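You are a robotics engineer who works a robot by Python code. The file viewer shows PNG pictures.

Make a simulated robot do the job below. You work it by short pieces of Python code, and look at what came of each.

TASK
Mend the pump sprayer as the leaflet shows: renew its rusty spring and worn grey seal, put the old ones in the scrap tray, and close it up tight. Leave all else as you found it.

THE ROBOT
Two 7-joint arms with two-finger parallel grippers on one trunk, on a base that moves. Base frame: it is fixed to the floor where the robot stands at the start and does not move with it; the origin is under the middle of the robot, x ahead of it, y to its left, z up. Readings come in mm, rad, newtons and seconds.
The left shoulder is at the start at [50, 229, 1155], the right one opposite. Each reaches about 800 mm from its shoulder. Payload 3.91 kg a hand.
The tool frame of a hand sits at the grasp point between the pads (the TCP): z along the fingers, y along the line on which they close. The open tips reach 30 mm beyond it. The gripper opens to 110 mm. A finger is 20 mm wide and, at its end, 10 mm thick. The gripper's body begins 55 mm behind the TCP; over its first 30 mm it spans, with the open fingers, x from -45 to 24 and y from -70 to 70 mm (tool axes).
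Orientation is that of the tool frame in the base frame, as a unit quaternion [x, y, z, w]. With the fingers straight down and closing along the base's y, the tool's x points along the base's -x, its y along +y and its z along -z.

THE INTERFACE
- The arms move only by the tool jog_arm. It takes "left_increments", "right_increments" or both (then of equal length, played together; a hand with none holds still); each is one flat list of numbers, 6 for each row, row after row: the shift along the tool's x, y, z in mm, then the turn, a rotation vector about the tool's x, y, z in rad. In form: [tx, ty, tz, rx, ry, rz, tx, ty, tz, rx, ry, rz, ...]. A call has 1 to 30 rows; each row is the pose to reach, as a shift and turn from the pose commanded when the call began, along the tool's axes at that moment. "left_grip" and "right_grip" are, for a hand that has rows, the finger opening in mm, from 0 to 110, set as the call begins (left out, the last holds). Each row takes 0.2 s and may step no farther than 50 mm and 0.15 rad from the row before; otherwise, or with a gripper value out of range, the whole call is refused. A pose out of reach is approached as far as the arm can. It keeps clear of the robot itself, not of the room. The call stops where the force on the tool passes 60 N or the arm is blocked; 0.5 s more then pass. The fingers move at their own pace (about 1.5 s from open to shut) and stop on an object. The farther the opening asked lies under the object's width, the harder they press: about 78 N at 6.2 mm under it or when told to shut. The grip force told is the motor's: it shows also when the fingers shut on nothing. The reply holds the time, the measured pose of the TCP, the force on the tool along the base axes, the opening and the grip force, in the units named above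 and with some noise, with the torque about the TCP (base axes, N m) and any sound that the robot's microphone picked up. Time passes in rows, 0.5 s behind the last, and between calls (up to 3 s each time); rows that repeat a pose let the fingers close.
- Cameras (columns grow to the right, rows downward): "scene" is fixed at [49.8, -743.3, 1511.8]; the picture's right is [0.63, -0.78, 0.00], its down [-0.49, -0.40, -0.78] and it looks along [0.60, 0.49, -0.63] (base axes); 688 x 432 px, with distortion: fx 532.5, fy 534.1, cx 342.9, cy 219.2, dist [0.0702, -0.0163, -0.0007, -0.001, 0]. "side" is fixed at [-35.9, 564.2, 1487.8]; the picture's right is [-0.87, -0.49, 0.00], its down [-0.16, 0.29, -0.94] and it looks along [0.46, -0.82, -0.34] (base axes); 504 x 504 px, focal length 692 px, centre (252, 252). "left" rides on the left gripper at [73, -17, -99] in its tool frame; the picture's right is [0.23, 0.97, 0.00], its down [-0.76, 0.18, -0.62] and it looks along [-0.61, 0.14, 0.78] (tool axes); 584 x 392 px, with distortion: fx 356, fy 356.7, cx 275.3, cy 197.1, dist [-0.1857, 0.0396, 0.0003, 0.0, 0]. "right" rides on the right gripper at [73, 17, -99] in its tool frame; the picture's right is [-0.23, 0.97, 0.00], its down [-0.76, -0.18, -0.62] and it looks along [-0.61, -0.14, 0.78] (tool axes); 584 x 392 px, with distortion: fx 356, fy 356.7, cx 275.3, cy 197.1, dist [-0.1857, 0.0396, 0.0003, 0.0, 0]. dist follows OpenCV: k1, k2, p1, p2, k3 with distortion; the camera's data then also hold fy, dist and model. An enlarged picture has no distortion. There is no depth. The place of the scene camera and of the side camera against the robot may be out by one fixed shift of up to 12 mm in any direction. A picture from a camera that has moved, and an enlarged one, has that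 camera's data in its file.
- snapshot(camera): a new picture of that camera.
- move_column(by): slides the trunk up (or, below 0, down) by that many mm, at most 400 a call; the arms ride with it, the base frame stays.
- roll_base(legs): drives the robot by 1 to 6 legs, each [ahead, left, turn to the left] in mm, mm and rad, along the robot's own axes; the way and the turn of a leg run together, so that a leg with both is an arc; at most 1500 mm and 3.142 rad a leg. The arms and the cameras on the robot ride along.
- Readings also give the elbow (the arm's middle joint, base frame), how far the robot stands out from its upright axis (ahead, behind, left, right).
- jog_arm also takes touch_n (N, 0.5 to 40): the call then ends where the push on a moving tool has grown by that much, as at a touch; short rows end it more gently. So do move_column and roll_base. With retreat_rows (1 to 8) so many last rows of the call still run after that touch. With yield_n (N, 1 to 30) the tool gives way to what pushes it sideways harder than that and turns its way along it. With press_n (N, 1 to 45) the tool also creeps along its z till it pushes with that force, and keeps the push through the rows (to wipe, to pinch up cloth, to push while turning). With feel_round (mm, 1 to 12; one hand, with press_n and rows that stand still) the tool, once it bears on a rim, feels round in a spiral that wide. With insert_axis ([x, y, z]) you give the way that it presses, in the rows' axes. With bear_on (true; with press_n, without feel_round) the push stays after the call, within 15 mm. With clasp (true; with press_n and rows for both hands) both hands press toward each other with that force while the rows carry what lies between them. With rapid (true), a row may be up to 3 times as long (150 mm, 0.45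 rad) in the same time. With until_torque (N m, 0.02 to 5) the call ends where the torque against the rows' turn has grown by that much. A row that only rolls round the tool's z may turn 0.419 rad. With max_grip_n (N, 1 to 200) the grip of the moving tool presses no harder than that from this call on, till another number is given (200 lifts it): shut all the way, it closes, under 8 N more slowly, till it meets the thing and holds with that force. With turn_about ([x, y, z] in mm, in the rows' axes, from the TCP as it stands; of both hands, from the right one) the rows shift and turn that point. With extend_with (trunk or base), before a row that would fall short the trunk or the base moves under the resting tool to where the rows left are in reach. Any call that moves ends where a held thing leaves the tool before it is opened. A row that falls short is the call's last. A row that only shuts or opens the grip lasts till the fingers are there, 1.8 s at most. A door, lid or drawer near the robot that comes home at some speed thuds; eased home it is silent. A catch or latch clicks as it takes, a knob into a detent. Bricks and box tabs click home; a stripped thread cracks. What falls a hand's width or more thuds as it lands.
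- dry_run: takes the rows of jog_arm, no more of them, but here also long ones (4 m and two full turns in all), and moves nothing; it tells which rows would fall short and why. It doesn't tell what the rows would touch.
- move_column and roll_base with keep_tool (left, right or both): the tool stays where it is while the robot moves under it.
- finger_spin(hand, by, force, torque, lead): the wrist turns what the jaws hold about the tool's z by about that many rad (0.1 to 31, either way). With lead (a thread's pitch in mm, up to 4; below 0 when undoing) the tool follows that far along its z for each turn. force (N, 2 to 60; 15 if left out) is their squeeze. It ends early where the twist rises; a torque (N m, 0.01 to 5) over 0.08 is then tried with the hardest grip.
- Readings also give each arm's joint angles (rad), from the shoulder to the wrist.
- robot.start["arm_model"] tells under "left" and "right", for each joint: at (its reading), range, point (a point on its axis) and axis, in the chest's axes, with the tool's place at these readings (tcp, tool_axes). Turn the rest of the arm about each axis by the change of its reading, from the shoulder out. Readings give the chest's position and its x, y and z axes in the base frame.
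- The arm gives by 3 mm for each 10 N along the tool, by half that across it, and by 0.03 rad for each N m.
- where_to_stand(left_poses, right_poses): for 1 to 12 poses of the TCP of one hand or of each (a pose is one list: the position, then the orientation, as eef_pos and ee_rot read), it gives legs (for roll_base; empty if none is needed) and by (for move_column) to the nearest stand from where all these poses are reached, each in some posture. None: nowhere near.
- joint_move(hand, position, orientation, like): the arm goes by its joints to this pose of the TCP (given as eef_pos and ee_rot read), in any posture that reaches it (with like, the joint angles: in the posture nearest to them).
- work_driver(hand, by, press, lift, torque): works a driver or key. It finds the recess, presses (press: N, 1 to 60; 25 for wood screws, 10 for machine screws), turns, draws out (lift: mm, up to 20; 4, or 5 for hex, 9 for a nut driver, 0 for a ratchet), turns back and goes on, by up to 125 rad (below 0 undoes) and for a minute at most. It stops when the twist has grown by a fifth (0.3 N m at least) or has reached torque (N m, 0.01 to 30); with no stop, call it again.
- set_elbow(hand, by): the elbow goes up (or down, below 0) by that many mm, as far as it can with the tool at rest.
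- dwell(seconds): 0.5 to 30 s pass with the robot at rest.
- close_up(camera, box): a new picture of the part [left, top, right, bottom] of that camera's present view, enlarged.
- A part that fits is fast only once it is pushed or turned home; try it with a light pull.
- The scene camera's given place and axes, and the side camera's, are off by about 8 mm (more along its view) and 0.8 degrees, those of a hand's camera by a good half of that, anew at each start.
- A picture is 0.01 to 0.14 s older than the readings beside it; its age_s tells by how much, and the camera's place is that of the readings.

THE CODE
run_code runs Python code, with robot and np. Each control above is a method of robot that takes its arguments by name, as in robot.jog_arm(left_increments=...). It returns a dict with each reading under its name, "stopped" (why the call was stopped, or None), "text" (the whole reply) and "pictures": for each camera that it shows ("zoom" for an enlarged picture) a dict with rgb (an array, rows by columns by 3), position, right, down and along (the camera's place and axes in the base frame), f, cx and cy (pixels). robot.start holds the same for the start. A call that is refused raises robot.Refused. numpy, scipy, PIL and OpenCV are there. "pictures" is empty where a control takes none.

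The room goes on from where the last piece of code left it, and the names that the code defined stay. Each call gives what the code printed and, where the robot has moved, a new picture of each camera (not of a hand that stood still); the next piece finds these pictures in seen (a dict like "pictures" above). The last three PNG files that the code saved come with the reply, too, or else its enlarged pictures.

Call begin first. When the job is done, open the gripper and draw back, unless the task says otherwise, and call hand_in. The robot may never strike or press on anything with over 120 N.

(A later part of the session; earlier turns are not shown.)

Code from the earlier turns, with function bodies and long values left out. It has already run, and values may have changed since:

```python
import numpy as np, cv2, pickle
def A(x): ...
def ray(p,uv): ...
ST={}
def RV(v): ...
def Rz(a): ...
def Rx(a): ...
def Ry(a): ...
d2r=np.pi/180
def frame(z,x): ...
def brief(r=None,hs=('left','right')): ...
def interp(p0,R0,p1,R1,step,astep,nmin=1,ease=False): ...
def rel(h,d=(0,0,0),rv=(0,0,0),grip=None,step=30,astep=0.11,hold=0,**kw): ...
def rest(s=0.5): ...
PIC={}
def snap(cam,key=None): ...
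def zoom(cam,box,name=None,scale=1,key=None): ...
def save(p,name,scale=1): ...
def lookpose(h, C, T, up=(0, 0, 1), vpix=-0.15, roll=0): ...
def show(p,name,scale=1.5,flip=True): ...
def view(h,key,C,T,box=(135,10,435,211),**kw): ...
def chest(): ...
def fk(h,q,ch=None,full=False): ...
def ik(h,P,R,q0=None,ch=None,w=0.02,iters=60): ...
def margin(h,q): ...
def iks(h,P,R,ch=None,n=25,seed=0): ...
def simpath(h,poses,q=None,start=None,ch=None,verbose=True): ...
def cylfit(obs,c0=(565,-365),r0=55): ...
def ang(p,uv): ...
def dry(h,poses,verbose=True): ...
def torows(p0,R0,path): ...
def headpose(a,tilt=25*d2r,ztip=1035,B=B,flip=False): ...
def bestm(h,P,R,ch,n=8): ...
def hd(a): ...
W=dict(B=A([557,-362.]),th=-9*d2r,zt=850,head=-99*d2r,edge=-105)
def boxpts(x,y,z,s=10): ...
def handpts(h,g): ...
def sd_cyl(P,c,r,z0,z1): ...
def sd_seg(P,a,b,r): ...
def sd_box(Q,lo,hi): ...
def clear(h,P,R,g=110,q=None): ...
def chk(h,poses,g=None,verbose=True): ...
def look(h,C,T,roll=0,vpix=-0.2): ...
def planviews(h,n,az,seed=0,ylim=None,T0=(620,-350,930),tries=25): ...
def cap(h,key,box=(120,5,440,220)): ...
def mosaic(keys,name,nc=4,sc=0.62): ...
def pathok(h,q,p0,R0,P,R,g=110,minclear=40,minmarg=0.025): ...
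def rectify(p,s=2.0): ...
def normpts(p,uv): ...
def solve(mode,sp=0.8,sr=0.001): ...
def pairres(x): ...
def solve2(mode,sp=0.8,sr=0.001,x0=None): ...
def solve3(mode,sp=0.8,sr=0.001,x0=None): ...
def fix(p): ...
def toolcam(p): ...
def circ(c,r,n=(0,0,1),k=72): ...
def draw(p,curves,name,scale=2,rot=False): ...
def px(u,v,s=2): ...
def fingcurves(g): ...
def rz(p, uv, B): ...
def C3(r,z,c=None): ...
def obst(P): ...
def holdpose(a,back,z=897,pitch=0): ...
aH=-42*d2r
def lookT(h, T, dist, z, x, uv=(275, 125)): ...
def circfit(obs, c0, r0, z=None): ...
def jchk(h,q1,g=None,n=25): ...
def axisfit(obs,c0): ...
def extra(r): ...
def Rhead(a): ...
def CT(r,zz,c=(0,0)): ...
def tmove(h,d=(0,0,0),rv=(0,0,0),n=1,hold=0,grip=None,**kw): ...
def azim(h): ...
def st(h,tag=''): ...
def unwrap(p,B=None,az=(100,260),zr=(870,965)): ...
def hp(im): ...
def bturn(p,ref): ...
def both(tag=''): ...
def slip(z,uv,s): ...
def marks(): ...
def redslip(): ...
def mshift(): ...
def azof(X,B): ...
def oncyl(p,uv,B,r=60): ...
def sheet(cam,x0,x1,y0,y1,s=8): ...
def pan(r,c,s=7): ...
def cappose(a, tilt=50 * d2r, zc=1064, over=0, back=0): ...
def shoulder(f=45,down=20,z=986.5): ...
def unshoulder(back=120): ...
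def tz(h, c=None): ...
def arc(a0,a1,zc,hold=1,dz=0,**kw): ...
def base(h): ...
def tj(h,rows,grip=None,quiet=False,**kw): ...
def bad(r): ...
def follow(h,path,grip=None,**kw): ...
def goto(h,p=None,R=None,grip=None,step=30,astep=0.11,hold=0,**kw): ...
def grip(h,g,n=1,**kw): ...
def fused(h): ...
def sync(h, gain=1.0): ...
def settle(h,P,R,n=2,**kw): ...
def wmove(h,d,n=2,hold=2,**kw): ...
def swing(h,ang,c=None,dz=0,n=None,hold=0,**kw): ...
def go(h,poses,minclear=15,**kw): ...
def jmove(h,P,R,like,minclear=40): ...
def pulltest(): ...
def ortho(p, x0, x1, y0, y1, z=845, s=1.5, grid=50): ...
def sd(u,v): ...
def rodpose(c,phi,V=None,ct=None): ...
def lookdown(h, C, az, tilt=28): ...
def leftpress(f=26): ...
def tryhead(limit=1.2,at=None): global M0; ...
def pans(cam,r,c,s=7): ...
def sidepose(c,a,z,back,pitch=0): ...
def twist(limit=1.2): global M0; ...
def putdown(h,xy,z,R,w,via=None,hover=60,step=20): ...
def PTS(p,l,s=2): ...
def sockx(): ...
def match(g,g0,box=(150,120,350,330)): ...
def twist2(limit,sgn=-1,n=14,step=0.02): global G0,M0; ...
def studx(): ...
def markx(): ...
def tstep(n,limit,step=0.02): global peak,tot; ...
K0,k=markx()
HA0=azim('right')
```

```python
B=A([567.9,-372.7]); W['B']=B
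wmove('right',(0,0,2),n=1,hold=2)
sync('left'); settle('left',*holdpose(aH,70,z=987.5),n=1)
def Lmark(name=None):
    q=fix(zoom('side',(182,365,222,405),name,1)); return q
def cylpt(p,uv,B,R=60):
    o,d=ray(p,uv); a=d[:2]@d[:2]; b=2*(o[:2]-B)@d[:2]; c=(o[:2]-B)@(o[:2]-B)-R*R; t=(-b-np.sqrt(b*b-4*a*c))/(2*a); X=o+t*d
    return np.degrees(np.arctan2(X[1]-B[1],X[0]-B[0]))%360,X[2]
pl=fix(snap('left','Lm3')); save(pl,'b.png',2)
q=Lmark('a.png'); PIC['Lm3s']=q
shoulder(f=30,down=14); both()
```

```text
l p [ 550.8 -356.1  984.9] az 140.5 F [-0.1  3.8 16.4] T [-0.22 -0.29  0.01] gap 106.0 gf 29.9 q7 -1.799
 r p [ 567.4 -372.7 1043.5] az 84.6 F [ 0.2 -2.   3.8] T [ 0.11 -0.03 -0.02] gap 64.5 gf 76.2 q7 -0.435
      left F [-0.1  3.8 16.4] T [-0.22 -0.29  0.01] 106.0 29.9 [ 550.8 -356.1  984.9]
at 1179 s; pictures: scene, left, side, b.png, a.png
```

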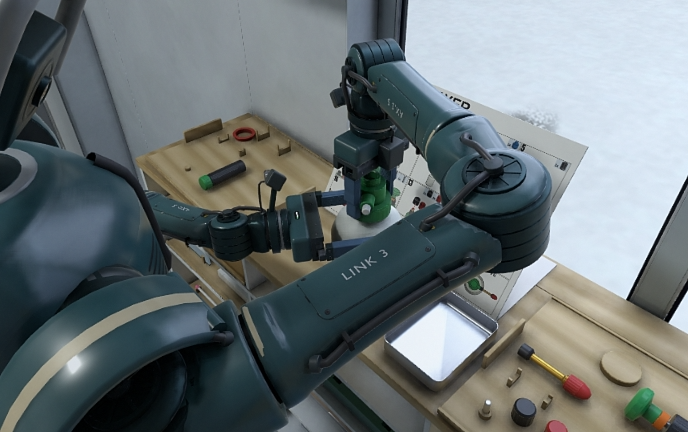

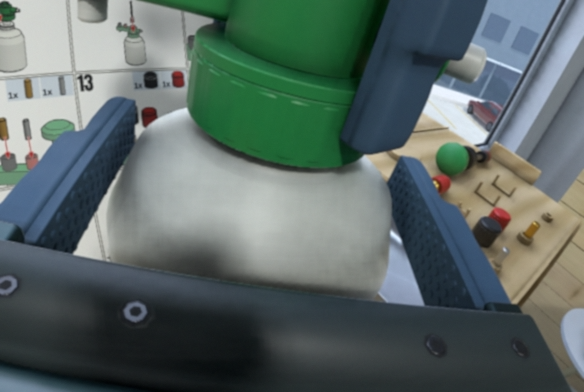

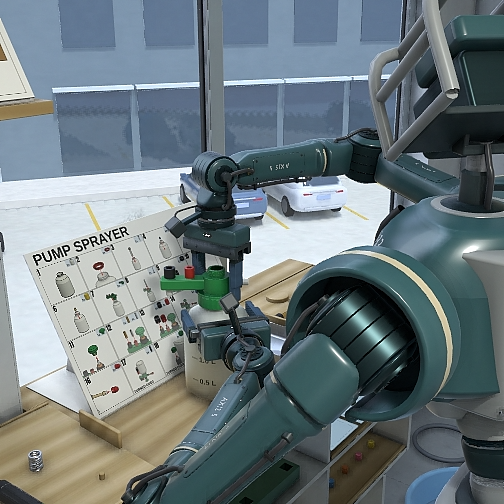

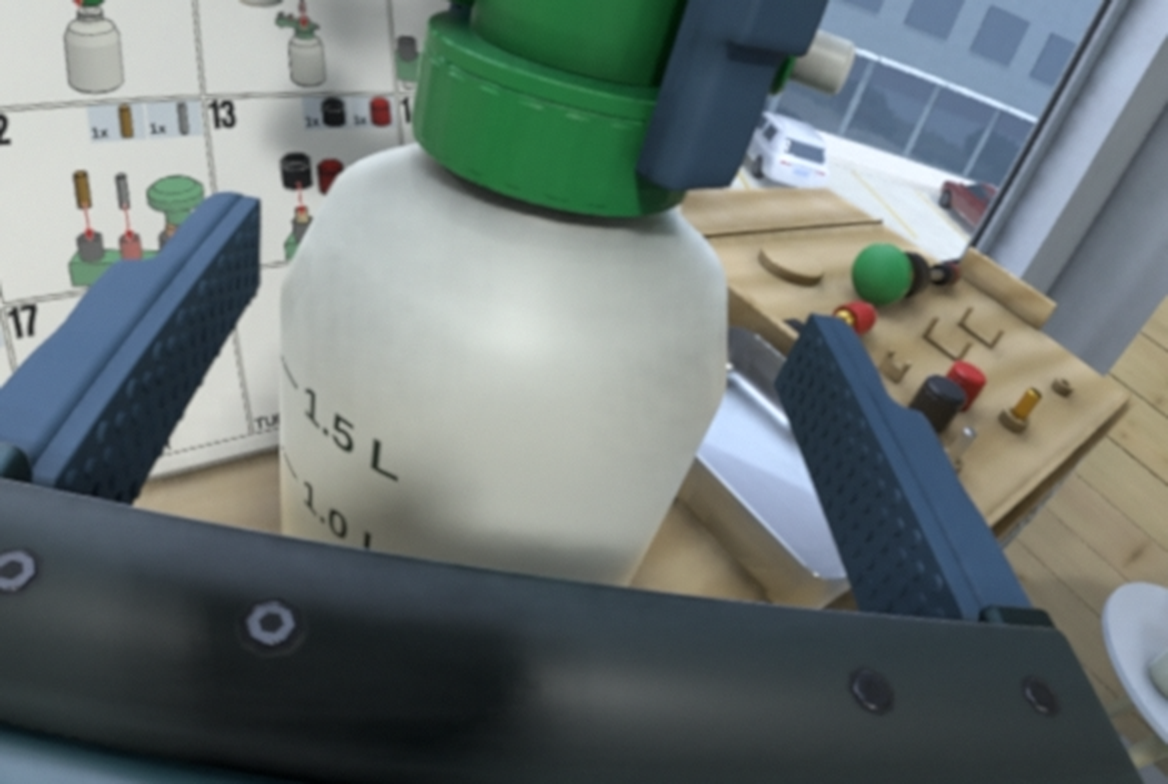

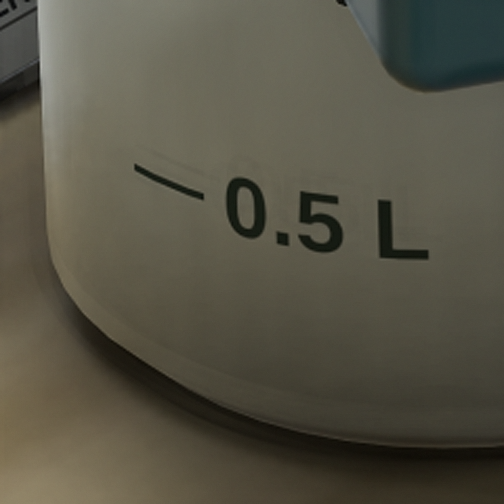

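```python
print('L side',cylpt(PIC['Lm3s'],(380,257),B),'L left',cylpt(fix(PIC['Lm3']),px(372,466),B), 'beam',azim('right')-54.5)
TURN=dict(hand0=84.6,tot=0)
def unscrew(deg,pitch=3.0,step=10,lim=1.0):
    n=int(np.ceil(abs(deg)/step)); a=deg/n*d2r
    for i in range(n):
        r=tmove('right',(0,0,-pitch*a/(2*np.pi)),rv=(0,0,-a),n=2,hold=0,until_torque=lim)
        TURN['tot']+=a/d2r
        print('tot %.0f az %.1f z %.1f'%(TURN['tot'],azim('right'),ST['right_eef_pos'][2]),ST['right_force'],ST['right_wrist_torque'],'q7',ST['right_joint angles'][6],ST['left_finger_gap'])
        if r['stopped'] or extra(r): return False
    return True
unscrew(80,step=16)
zoom('side',(160,230,280,350),'a.png',1.5); zoom('scene',(230,140,420,260),'b.png',1.5)
```

```text
L side (np.float64(111.08852570446183), np.float64(873.6750097490502)) L left (np.float64(109.3736649830021), np.float64(943.67995483033)) beam 30.07048584846686
tot 16 az 100.6 z 1043.7 [0.8, -2.8, 3.0] [0.04, 0.12, -0.06] q7 -0.71 106.0
tot 32 az 116.5 z 1044.2 [2.6, 0.1, 3.1] [-0.01, 0.12, -0.13] q7 -0.986 106.0
tot 48 az 132.6 z 1044.3 [2.5, -1.2, 5.0] [-0.05, 0.12, -0.1] q7 -1.265 106.0
tot 64 az 148.4 z 1043.8 [3.0, 0.4, 4.8] [-0.04, 0.12, -0.09] q7 -1.541 106.0
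tot 80 az 164.6 z 1044.1 [5.1, 1.0, 5.1] [-0.12, 0.15, -0.07] q7 -1.82 106.0
at 1182 s; pictures: scene, right, side, a.png, b.png
```

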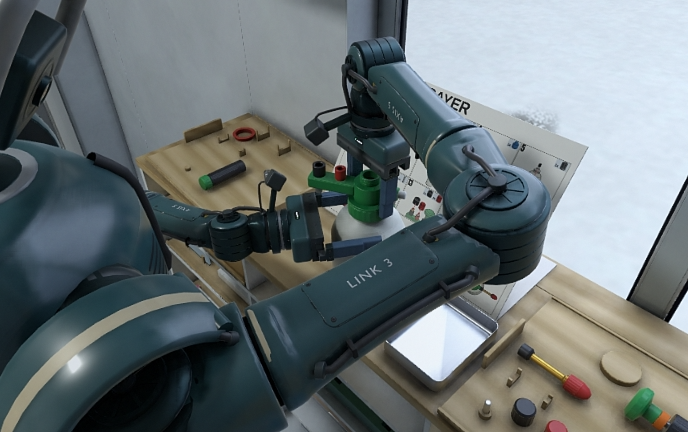

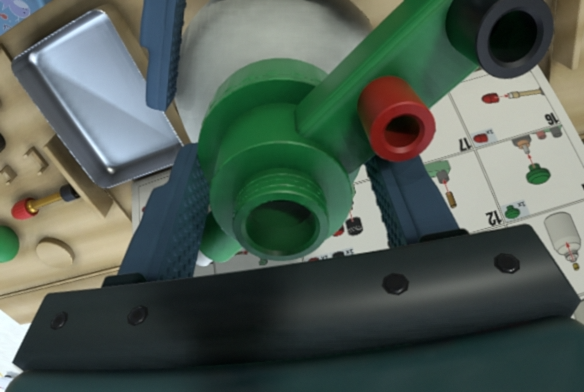

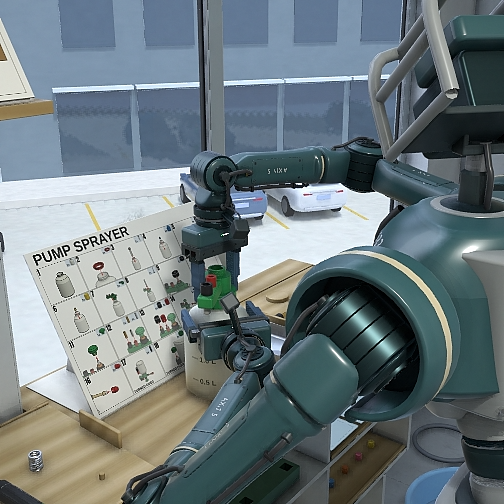

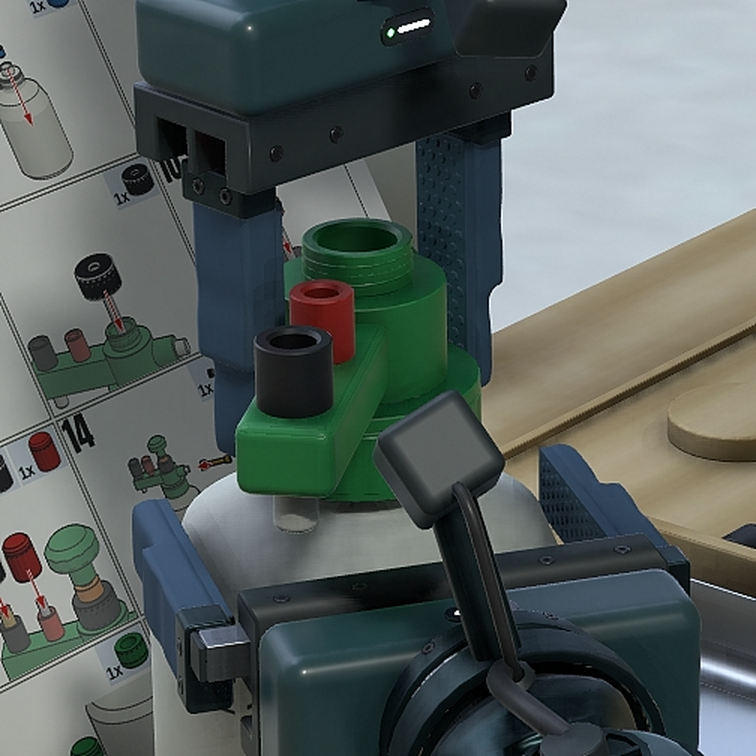

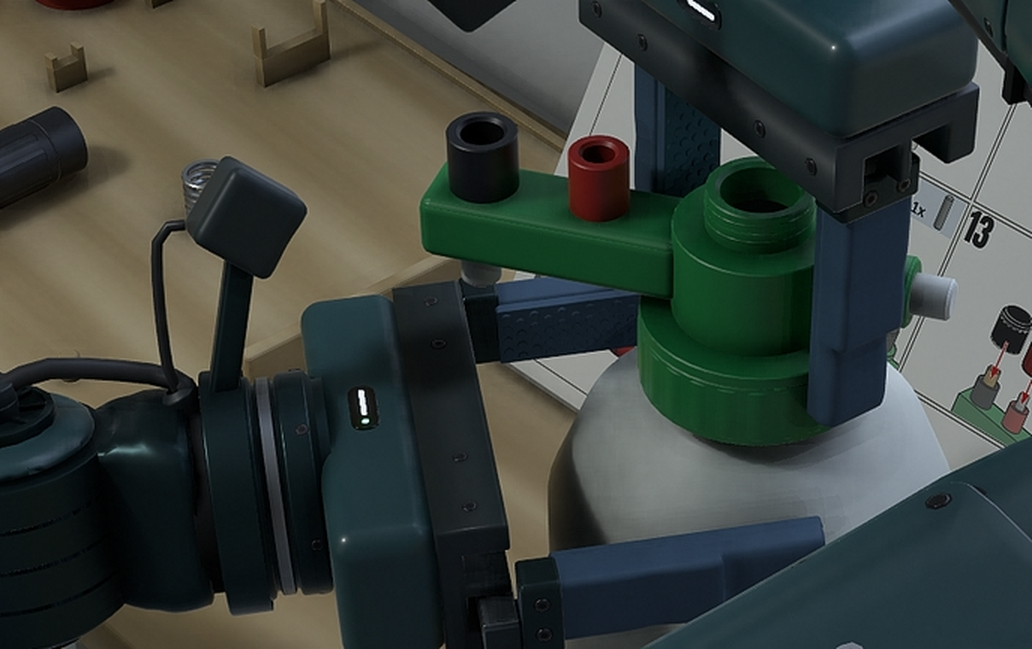

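```python
unscrew(56,pitch=5,step=14)
zoom('scene',(230,140,420,260),'b.png',1)
beam=azim('right')-54.5; print('beam',beam,fused('right')[0])
grip('right',70,n=4,max_grip_n=10); tmove('right',rv=(0,0,0.25),n=2,hold=1,grip=80); wmove('right',(0,0,75),n=6,hold=1); sync('right'); st('right')
```

```text
tot 94 az 178.4 z 1044.3 [4.5, 2.9, 3.9] [-0.03, 0.21, -0.12] q7 -2.059 106.0
tot 108 az -167.5 z 1044.5 [4.5, 1.7, 3.9] [-0.09, 0.16, -0.1] q7 -2.302 106.0
tot 122 az -153.4 z 1044.7 [6.8, 3.3, 3.9] [-0.22, -0.02, -0.1] q7 -2.545 106.0
tot 136 az -139.5 z 1045.9 [3.6, 5.1, 4.9] [-0.12, 0.11, -0.08] q7 -2.786 106.0
beam -194.0049969831248 [ 568.59 -370.98 1045.77]
 r p [ 568.1 -372.9 1118.4] az -153.9 F [-0.7  0.2 -0.4] T [0.01 0.03 0.  ] gap 80.2 gf 0.1 q7 -2.564
at 1190 s; pictures: scene, right, side, b.png
```

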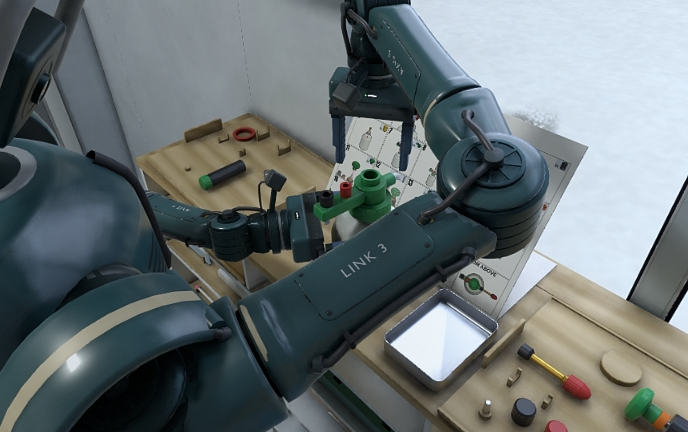

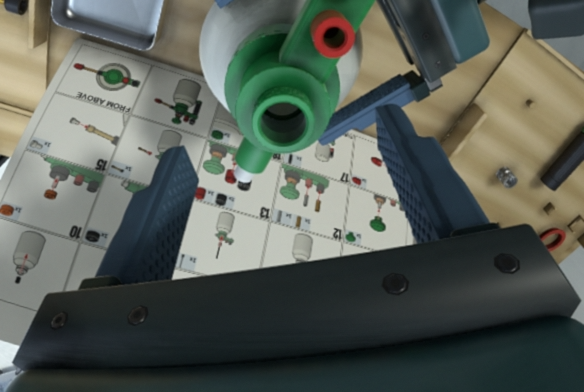

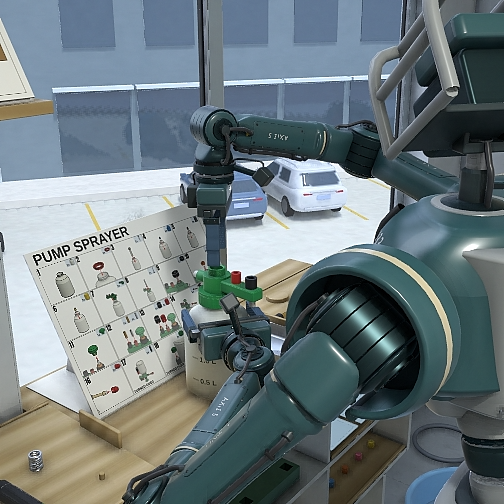

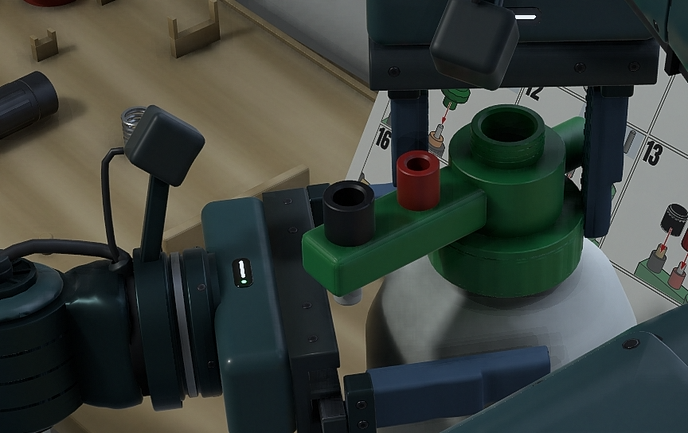

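```python
def spin(h,deg,dz=0,rate=0.3,**kw):
    n=int(np.ceil(abs(deg)*d2r/rate)); r=None
    for k in range(0,n,9):
        m=min(9,n-k); r=tmove(h,(0,0,-dz*m/n),rv=(0,0,-deg*d2r*m/n),n=m,**kw)
        if bad(r): break
    return r
spin('right',-54-(360-153.9)); st('right')
def takecollar(hz,z,f=40):
    settle('right',A([*B,z+58]),Rhead(hz*d2r),grip=82,step=15)
    r=goto('right',A([*B,z]),Rhead(hz*d2r),step=5,touch_n=3)
    if r['stopped']: raise RuntimeError('touch')
    grip('right',0,n=6,max_grip_n=12); grip('right',0,n=3,max_grip_n=f); rest(); both()
takecollar(-54,1045.5)
TURN['tot']=162
unscrew(280,pitch=4,step=20)
```

```text
r p [ 568.4 -372.4 1118.6] az -53.9 F [0.  0.  0.1] T [0.   0.   0.01] gap 80.2 gf 0.1 q7 1.848
 r p [ 567.1 -370.9 1045. ] az -54.0 F [ 0.6  2.3 -0.1] T [ 0.06 -0.04  0.  ] gap 64.9 gf 36.3 q7 1.902
      left F [-0.1  0.1 18.7] T [-0.19 -0.29 -0.04] 106.0 29.7 [ 549.8 -357.2  984.8]
tot 182 az -34.0 z 1045.2 [1.2, 3.3, -1.0] [0.0, 0.01, -0.09] q7 1.566 106.0
tot 202 az -13.8 z 1045.4 [0.8, 2.1, -1.1] [0.02, 0.08, -0.06] q7 1.227 106.0
tot 222 az 6.2 z 1045.7 [1.0, 2.6, 0.1] [0.01, 0.03, -0.08] q7 0.894 106.0
tot 242 az 26.1 z 1045.9 [2.1, 3.5, 0.0] [-0.07, 0.16, -0.08] q7 0.559 106.0
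tot 262 az 46.2 z 1045.9 [0.8, 2.4, -0.9] [-0.01, -0.02, -0.09] q7 0.218 106.0
tot 282 az 65.9 z 1046.1 [-1.8, 2.4, -1.2] [-0.01, 0.02, -0.05] q7 -0.122 106.0
tot 302 az 86.4 z 1046.4 [2.6, 4.1, -1.2] [0.04, 0.06, -0.08] q7 -0.469 106.0
tot 322 az 106.0 z 1047.4 [0.2, 2.7, 0.3] [0.03, 0.04, -0.09] q7 -0.81 106.0
tot 342 az 126.3 z 1047.6 [0.2, 4.2, -2.1] [0.03, -0.01, -0.09] q7 -1.161 106.0
tot 362 az 146.0 z 1047.8 [-3.1, 2.1, -2.0] [0.04, -0.01, -0.09] q7 -1.503 106.0
tot 382 az 166.3 z 1047.7 [-1.5, 2.5, -3.0] [0.06, 0.05, -0.07] q7 -1.85 106.0
tot 402 az -173.6 z 1047.9 [-2.0, 0.3, -2.0] [0.0, 0.05, -0.1] q7 -2.196 106.0
tot 422 az -154.0 z 1048.1 [-2.6, 0.1, -2.1] [0.02, 0.07, -0.07] q7 -2.541 106.0
tot 442 az -133.8 z 1048.2 [-2.1, -0.5, -1.9] [-0.01, 0.06, -0.05] q7 -2.89 106.0
at 1215 s; pictures: scene, right, side
```

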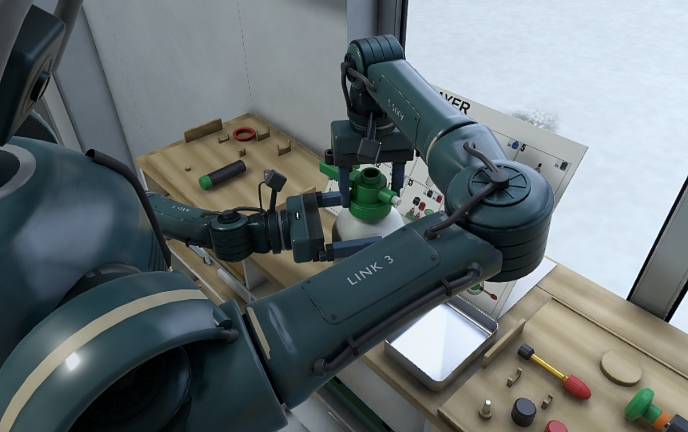

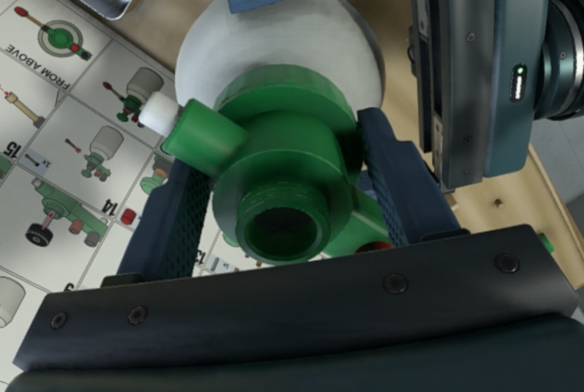

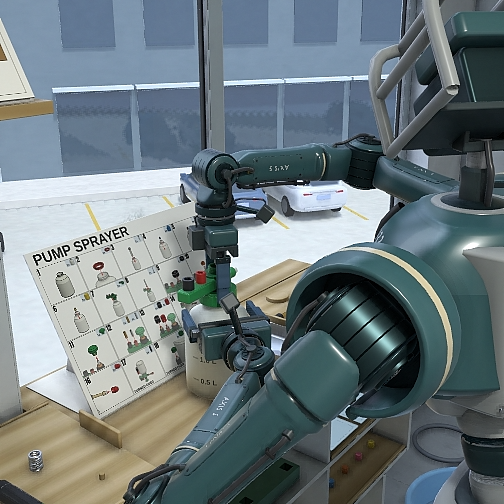

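```python
f,tt,dz=pulltest(); print(f,tt,dz)
if f<-4.5:
    wmove('right',(0,0,-tt-0.5),n=2,hold=1)
    grip('right',70,n=4,max_grip_n=10); grip('right',82,n=2); wmove('right',(0,0,72),n=6,hold=1); sync('right')
    spin('right',-94-226.2); st('right')
    takecollar(-94,1048.3)
    wmove('right',(0,0,2),n=1,hold=2); st('right')
    for k in range(15):
        unscrew(20,pitch=3.5,step=20)
        if abs(ST['right_wrist_torque'][2])<0.03 and ST['right_force'][2]>-2.5: break
```

```text
-12.2 4 0.09999999999990905
 r p [ 568.  -373.3 1118.8] az -94.1 F [ 0.2 -1.  -0.1] T [-0.02 -0.01  0.02] gap 82.0 gf 0.0 q7 2.424
 r p [ 567.3 -371.3 1048.2] az -94.0 F [-1.9 -0.9  0.5] T [ 0.02  0.04 -0.01] gap 65.5 gf 36.3 q7 2.475
      left F [ 0.7 -0.6 17.4] T [-0.22 -0.3  -0.02] 106.0 29.4 [ 550.1 -356.6  985.7]
 r p [ 567.4 -371.4 1048.2] az -94.0 F [-2.7  0.9 -2.7] T [ 0.01 -0.02 -0.08] gap 65.5 gf 36.3 q7 2.473
tot 462 az -74.1 z 1048.5 [-2.3, 0.7, -7.7] [0.04, -0.02, -0.11] q7 2.162 106.0
tot 482 az -53.7 z 1048.7 [-3.4, 0.5, -7.8] [0.03, 0.05, -0.09] q7 1.841 106.0
tot 502 az -33.8 z 1047.8 [-2.7, 0.1, -6.3] [0.06, -0.03, -0.13] q7 1.513 106.0
tot 522 az -13.9 z 1048.1 [-3.8, 0.6, -7.6] [0.04, 0.04, -0.05] q7 1.187 106.0
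tot 542 az 6.2 z 1048.3 [-3.5, 0.4, -7.5] [0.07, 0.0, -0.11] q7 0.859 106.0
tot 562 az 26.1 z 1049.3 [-1.7, 0.7, -7.5] [0.03, 0.01, -0.08] q7 0.518 106.0
tot 582 az 46.2 z 1049.5 [-3.8, 1.4, -6.0] [0.0, -0.03, -0.14] q7 0.185 106.0
tot 602 az 66.1 z 1049.7 [-2.1, -1.3, -5.4] [0.02, 0.05, -0.09] q7 -0.15 106.0
tot 622 az 85.9 z 1048.4 [-1.5, -2.1, -4.3] [0.07, 0.07, -0.09] q7 -0.489 106.0
tot 642 az 106.1 z 1048.7 [-0.8, -2.5, -4.5] [0.0, 0.05, -0.11] q7 -0.831 106.0
tot 662 az 126.1 z 1048.9 [-0.6, -1.8, -4.3] [0.02, 0.08, -0.1] q7 -1.175 106.0
tot 682 az 146.2 z 1050.1 [-0.6, -3.0, -4.9] [-0.03, 0.01, -0.05] q7 -1.52 106.0
tot 702 az 166.1 z 1050.3 [-1.9, -0.1, -4.9] [-0.01, 0.02, -0.11] q7 -1.862 106.0
tot 722 az -173.8 z 1050.6 [-2.9, 1.1, -7.3] [-0.02, 0.02, -0.08] q7 -2.208 106.0
tot 742 az -153.9 z 1052.1 [-2.2, 0.1, -5.2] [0.01, 0.06, -0.1] q7 -2.546 106.0
at 1249 s; pictures: scene, right, side
```

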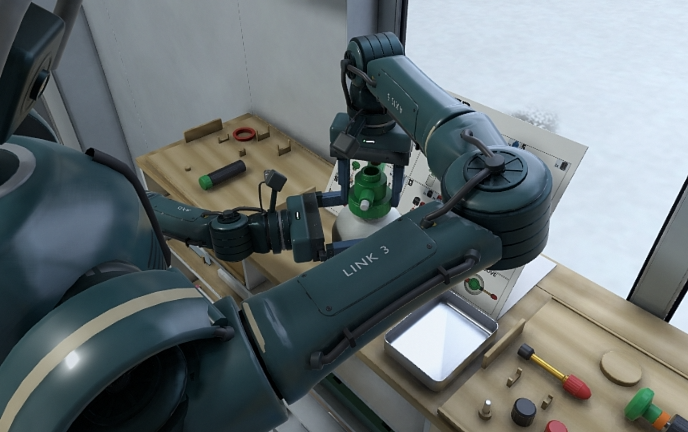

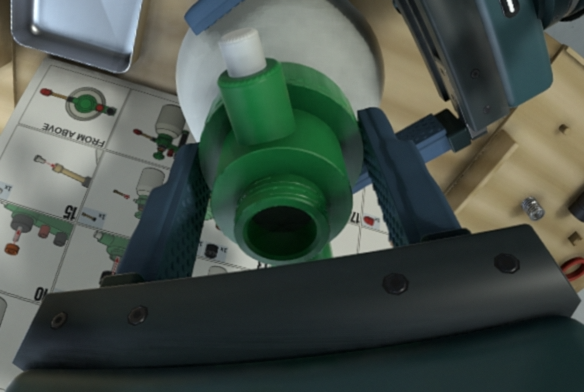

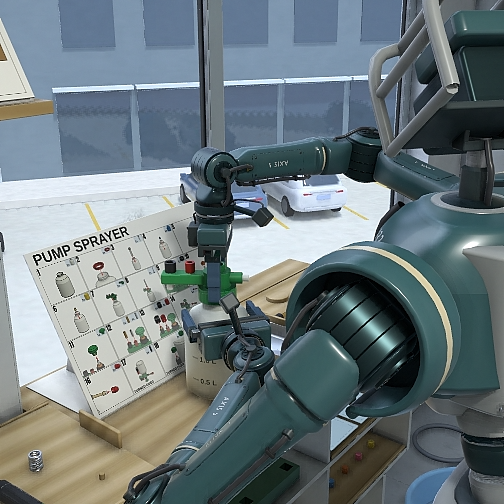

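```python
unscrew(18,pitch=3.5,step=18)
wmove('right',(0,0,-2),n=1,hold=1)
grip('right',70,n=4,max_grip_n=10); grip('right',82,n=2); wmove('right',(0,0,72),n=6,hold=1); sync('right')
spin('right',-106-224.1); st('right')
takecollar(-106,1051.5)
wmove('right',(0,0,2.5),n=1,hold=2); st('right')
for k in range(22):
    unscrew(15,pitch=3.5,step=15)
    if ST['right_force'][2]>-2.8:
        f,tt,dz=pulltest(); print('pull',f,tt,dz)
        if f>-4.5: break
```

```text
tot 760 az -135.6 z 1052.3 [-0.1, 2.7, -7.6] [0.02, 0.04, -0.07] q7 -2.866 106.0
 r p [ 567.6 -372.  1123.7] az -106.1 F [ 0.2 -0.1  0.6] T [ 0.   -0.02  0.  ] gap 81.8 gf 0.1 q7 2.576
 r p [ 567.7 -370.7 1050.5] az -106.1 F [-1.8 -0.9  0. ] T [0.01 0.06 0.03] gap 65.0 gf 37.1 q7 2.62
      left F [ 0.6  0.5 17.4] T [-0.21 -0.34  0.04] 106.0 29.6 [ 549.7 -357.4  984.7]
 r p [ 567.8 -370.7 1050.5] az -106.1 F [-2.3 -0.4 -5.9] T [0.04 0.   0.  ] gap 65.0 gf 37.3 q7 2.62
tot 775 az -91.3 z 1050.7 [-2.6, 1.6, -5.2] [0.05, 0.02, -0.07] q7 2.396 106.0
tot 790 az -76.5 z 1050.9 [-4.5, 3.0, -5.5] [0.02, 0.06, -0.12] q7 2.168 106.0
tot 805 az -61.5 z 1050.7 [-3.7, 1.9, -5.6] [0.04, -0.04, -0.11] q7 1.936 106.0
tot 820 az -46.3 z 1050.9 [-3.3, 0.2, -3.0] [-0.01, -0.02, -0.09] q7 1.695 106.0
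tot 835 az -31.3 z 1051.1 [-4.8, 0.9, -2.7] [0.05, -0.07, -0.13] q7 1.456 106.0
pull -7.1 2 0.0
tot 850 az -16.4 z 1052.1 [-5.1, 1.0, -7.0] [0.05, -0.09, -0.1] q7 1.215 106.0
tot 865 az -1.6 z 1052.2 [-2.4, 0.8, -8.0] [0.03, -0.06, -0.07] q7 0.969 106.0
tot 880 az 13.8 z 1052.4 [-5.1, 0.2, -6.9] [0.04, 0.05, -0.08] q7 0.716 106.0
tot 895 az 28.7 z 1052.6 [-4.8, -1.3, -6.6] [0.06, -0.01, -0.09] q7 0.466 106.0
tot 910 az 43.8 z 1055.3 [0.7, 0.6, -0.9] [-0.01, -0.01, 0.01] q7 0.213 106.0
pull -0.4 8 9.299999999999955
at 1283 s; pictures: scene, right, side
```

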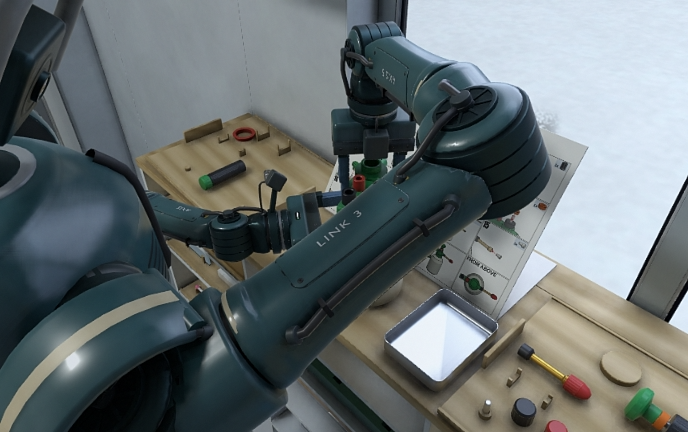

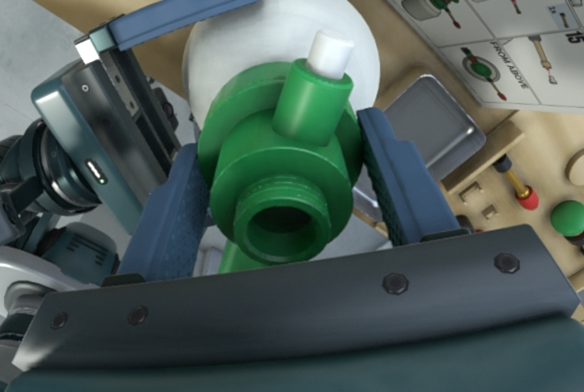

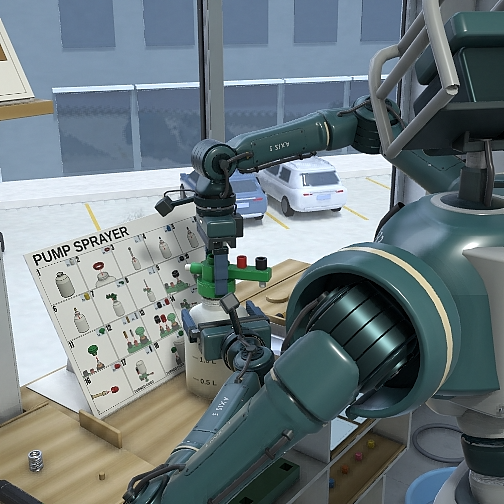

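```python
HEADFREE=dict(z=1052.7,hand_az=33.7,beam=184.1,L=110.3,B=B.copy(),turns=900)
r=wmove('right',(0,0,60),n=20,hold=1,touch_n=3); both(); HEADGRIP=dict(rel=-150.4,gap=65.0)
snap('right','headheld')
zoom('side',(180,255,260,335),'a.png',1.5,key='openS'); p=snap('left','openL'); zoom('left',(150,20,400,188),'b.png',2,key='openLz')
```

```text
r p [ 566.3 -372.5 1125.3] az 43.8 F [ 0.9 -0.8 -1.6] T [0.02 0.   0.  ] gap 65.0 gf 36.9 q7 0.164
      left F [ 1.1  0.9 18. ] T [-0.23 -0.33  0.03] 106.0 29.1 [ 549.8 -357.5  984.7]
at 1288 s; pictures: scene, right, side, a.png, b.png
```

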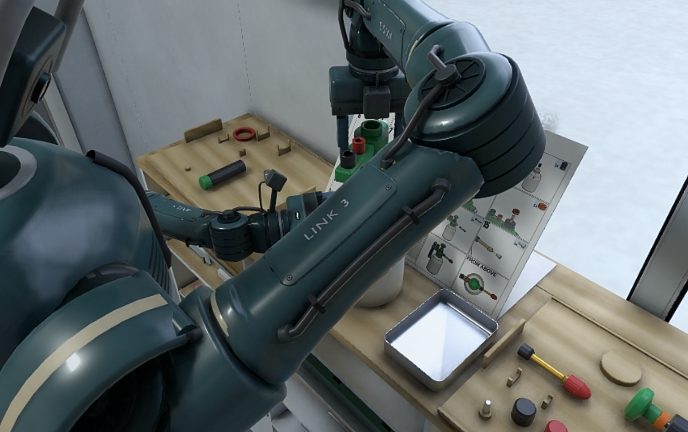

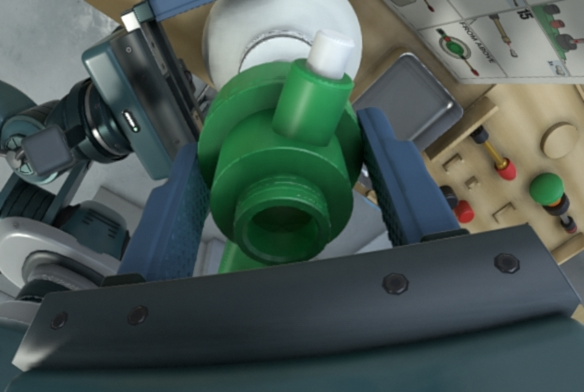

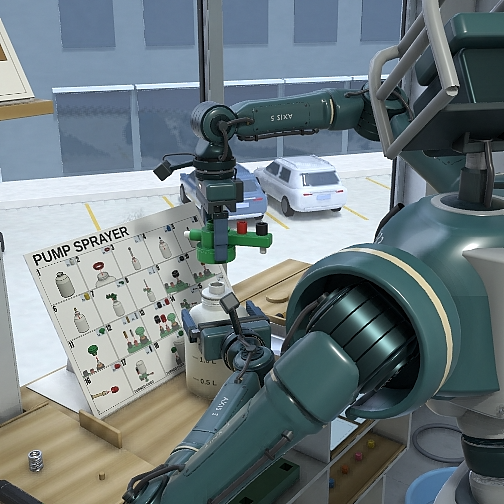

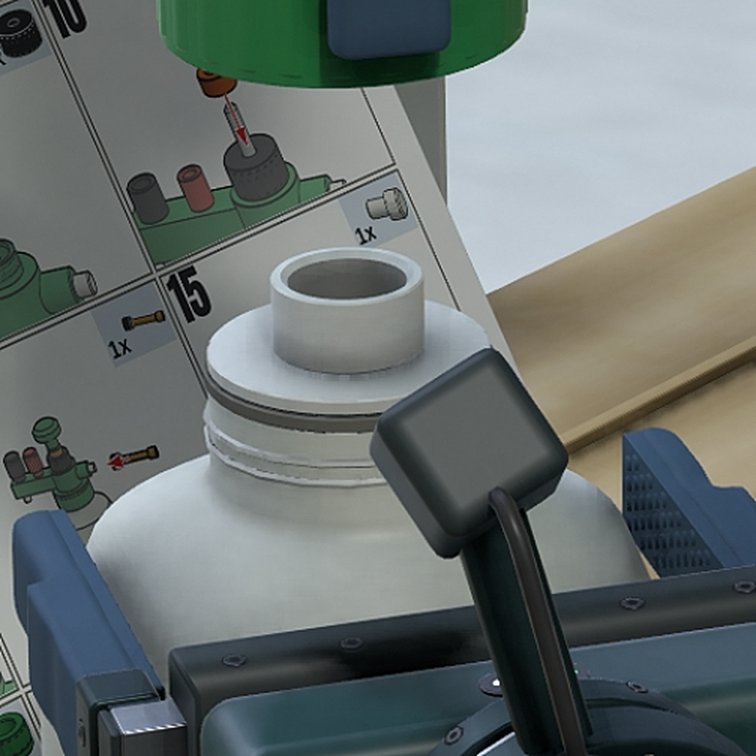

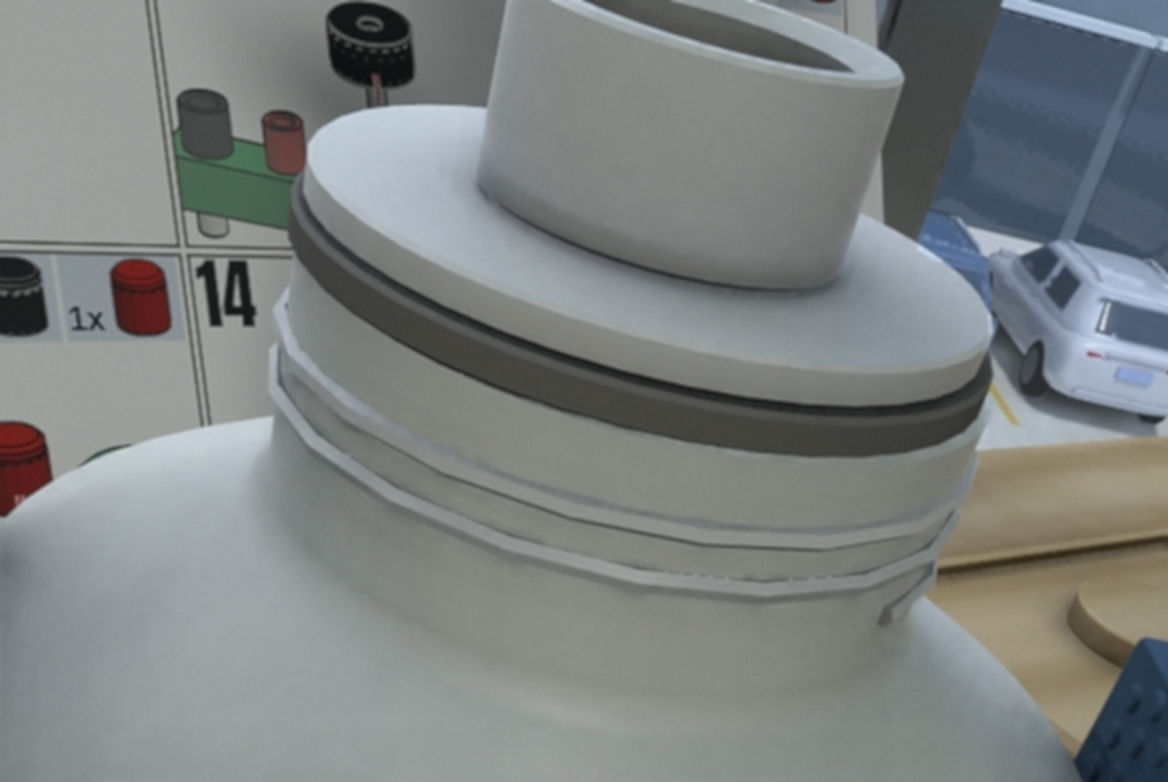

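```python
W['head']=None; W['neckr']=29; W['neckz']=1042
go('right',[(A([560,-400,1160]),Rhead(30*d2r)),(A([560,-560,1130]),Rhead(10*d2r))],step=20); st('right')
s=fix(snap('scene')); r_=fix(snap('right'))
save(ortho(s,420,780,-950,-420,z=845,s=2),'a.png'); save(ortho(r_,420,780,-950,-420,z=845,s=2),'b.png')
```

```text
r p [ 558.7 -558.3 1130.2] az 10.0 F [ 0.7 -1.2 -1.3] T [ 0.04 -0.02 -0.02] gap 65.0 gf 36.6 q7 0.428
at 1291 s; pictures: scene, right, side, a.png, b.png
```

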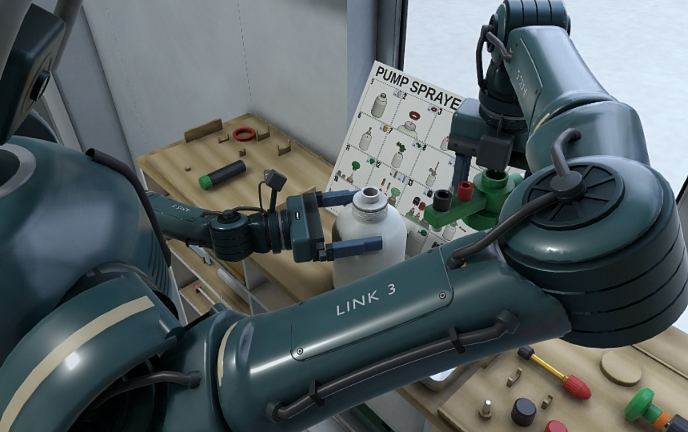

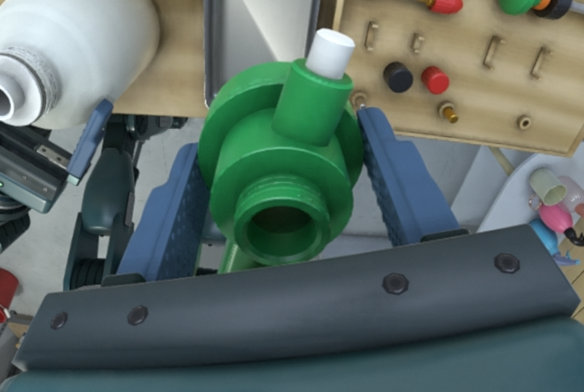

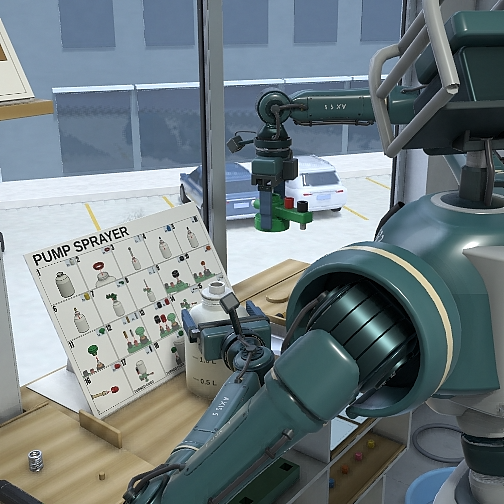

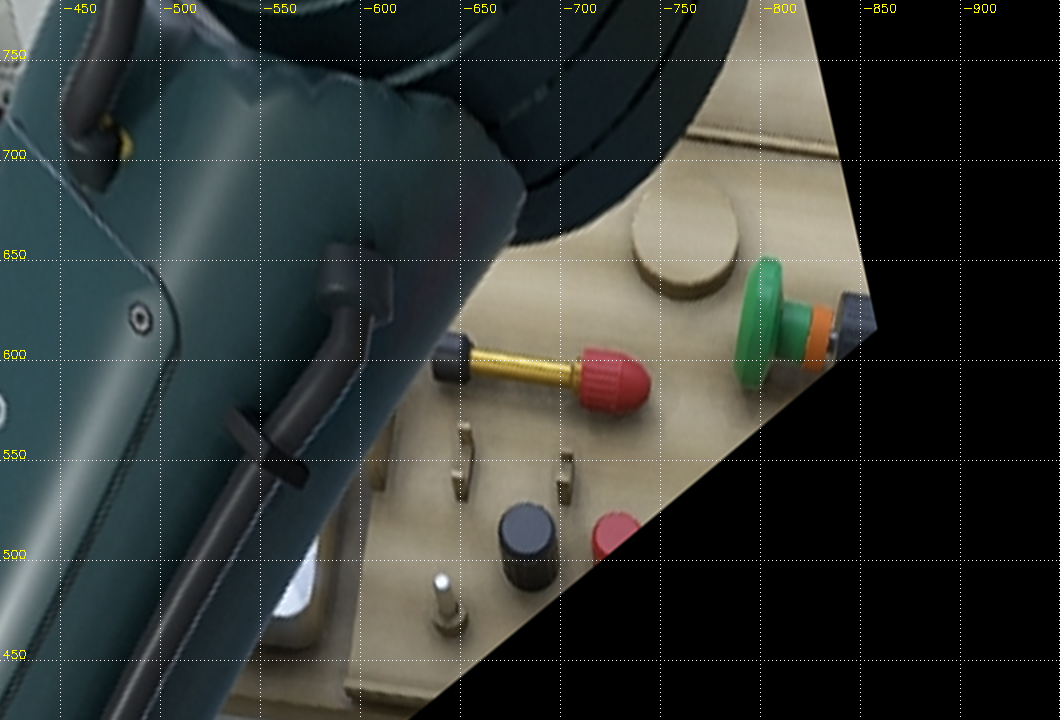

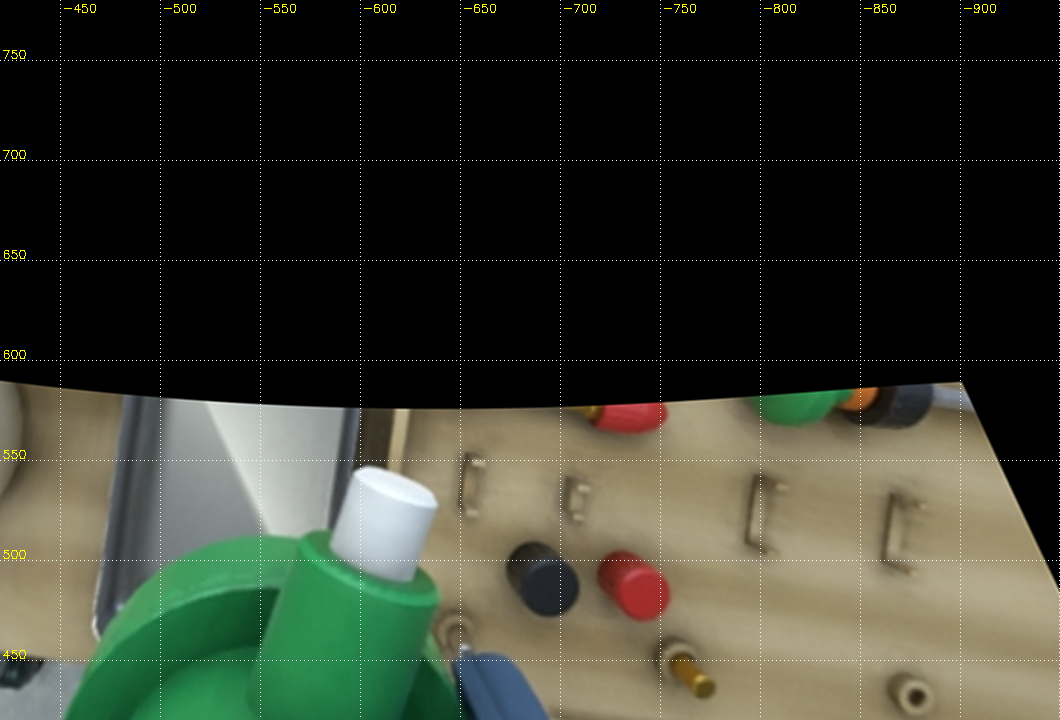

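```python
for xy,az in (((780,-720),110),((655,-763),180),((760,-720),110)):
    q,e,ea,pts=ik('right',A([*xy,878]),Rhead(az*d2r),ik('right',A([*xy,1000]),Rhead(80*d2r))[0]); print(xy,az,q,e,ea,margin('right',q).min())
go('right',[(A([640,-700,1100]),Rhead(50*d2r)),(A([700,-720,1060]),Rhead(100*d2r))],step=20); st('right')
s=fix(snap('scene')); r_=fix(snap('right'))
save(ortho(s,520,900,-950,-500,z=843,s=2),'a.png'); save(ortho(r_,520,900,-950,-500,z=843,s=2),'b.png')
```

```text
(780, -720) 110 [ 1.47  0.34 -1.92  0.36 -1.14  1.33 -2.07] 95.0752447190552 0.09728254651754434 0.3300000000000001
(655, -763) 180 [ 1.57  0.79 -1.93  0.89 -1.44  1.25 -2.97] 61.95258110362541 0.23991455029765008 0.029999999999999805
(760, -720) 110 [ 1.47  0.34 -1.93  0.36 -1.15  1.33 -2.08] 75.98667330672478 0.07799255919237398 0.32999999999999996
dry: right hand would fall short: row 3 (row 3: the arm is stretched; short by 16.0 mm and 0.175 rad; no clear posture reaches the last pose from here; it does with the base 100.0 mm ahead and 0.0 to the left; it does with the tool turned by [0.087, -0.524, 0.0] rad about the base axes; with extend_with the robot looks for a place from which the rows are in reach)
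Traceback (most recent call last):
  File "code148", line 4, in <module>
    go('right',[(A([640,-700,1100]),Rhead(50*d2r)),(A([700,-720,1060]),Rhead(100*d2r))],step=20); st('right')
    ~~^^^^^^^^^^^^^^^^^^^^^^^^^^^^^^^^^^^^^^^^^^^^^^^^^^^^^^^^^^^^^^^^^^^^^^^^^^^^^^^^^^^^^^^^^^
RuntimeError: not in reach
at 1291 s; pictures: scene, side
```

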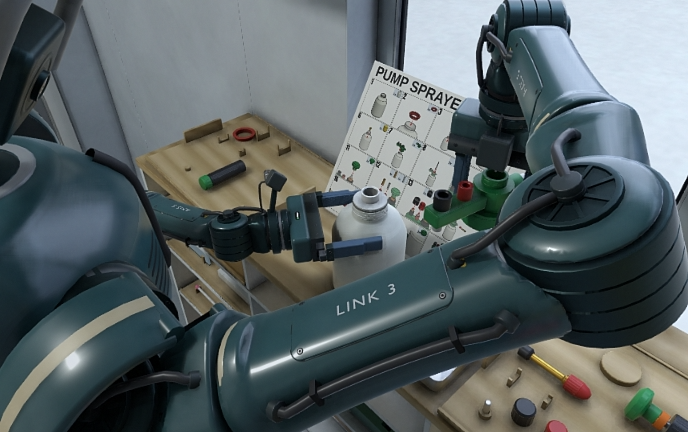

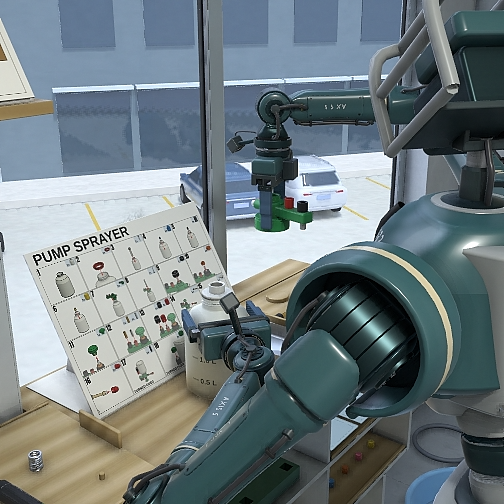

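```python
HP=A([660,-682.]); Rh=Rhead(112*d2r)
go('right',[(A([620,-640,1090]),Rhead(60*d2r)),(A([*HP,1010]),Rh)],step=20); dry('right',[(A([*HP,875]),Rh)]); st('right')
s=fix(snap('scene')); r_=fix(snap('right'))
save(ortho(r_,520,800,-850,-500,z=845,s=3),'b.png')
zoom('side',(230,230,330,330),'a.png',1.5)
```

```text
dry: every row is in reach
 r p [ 659.9 -680.8 1009.3] az 111.8 F [-0.2  0.3 -1.2] T [ 0.02 -0.01  0.03] gap 65.0 gf 36.9 q7 -1.826
at 1296 s; pictures: scene, right, side, b.png, a.png
```

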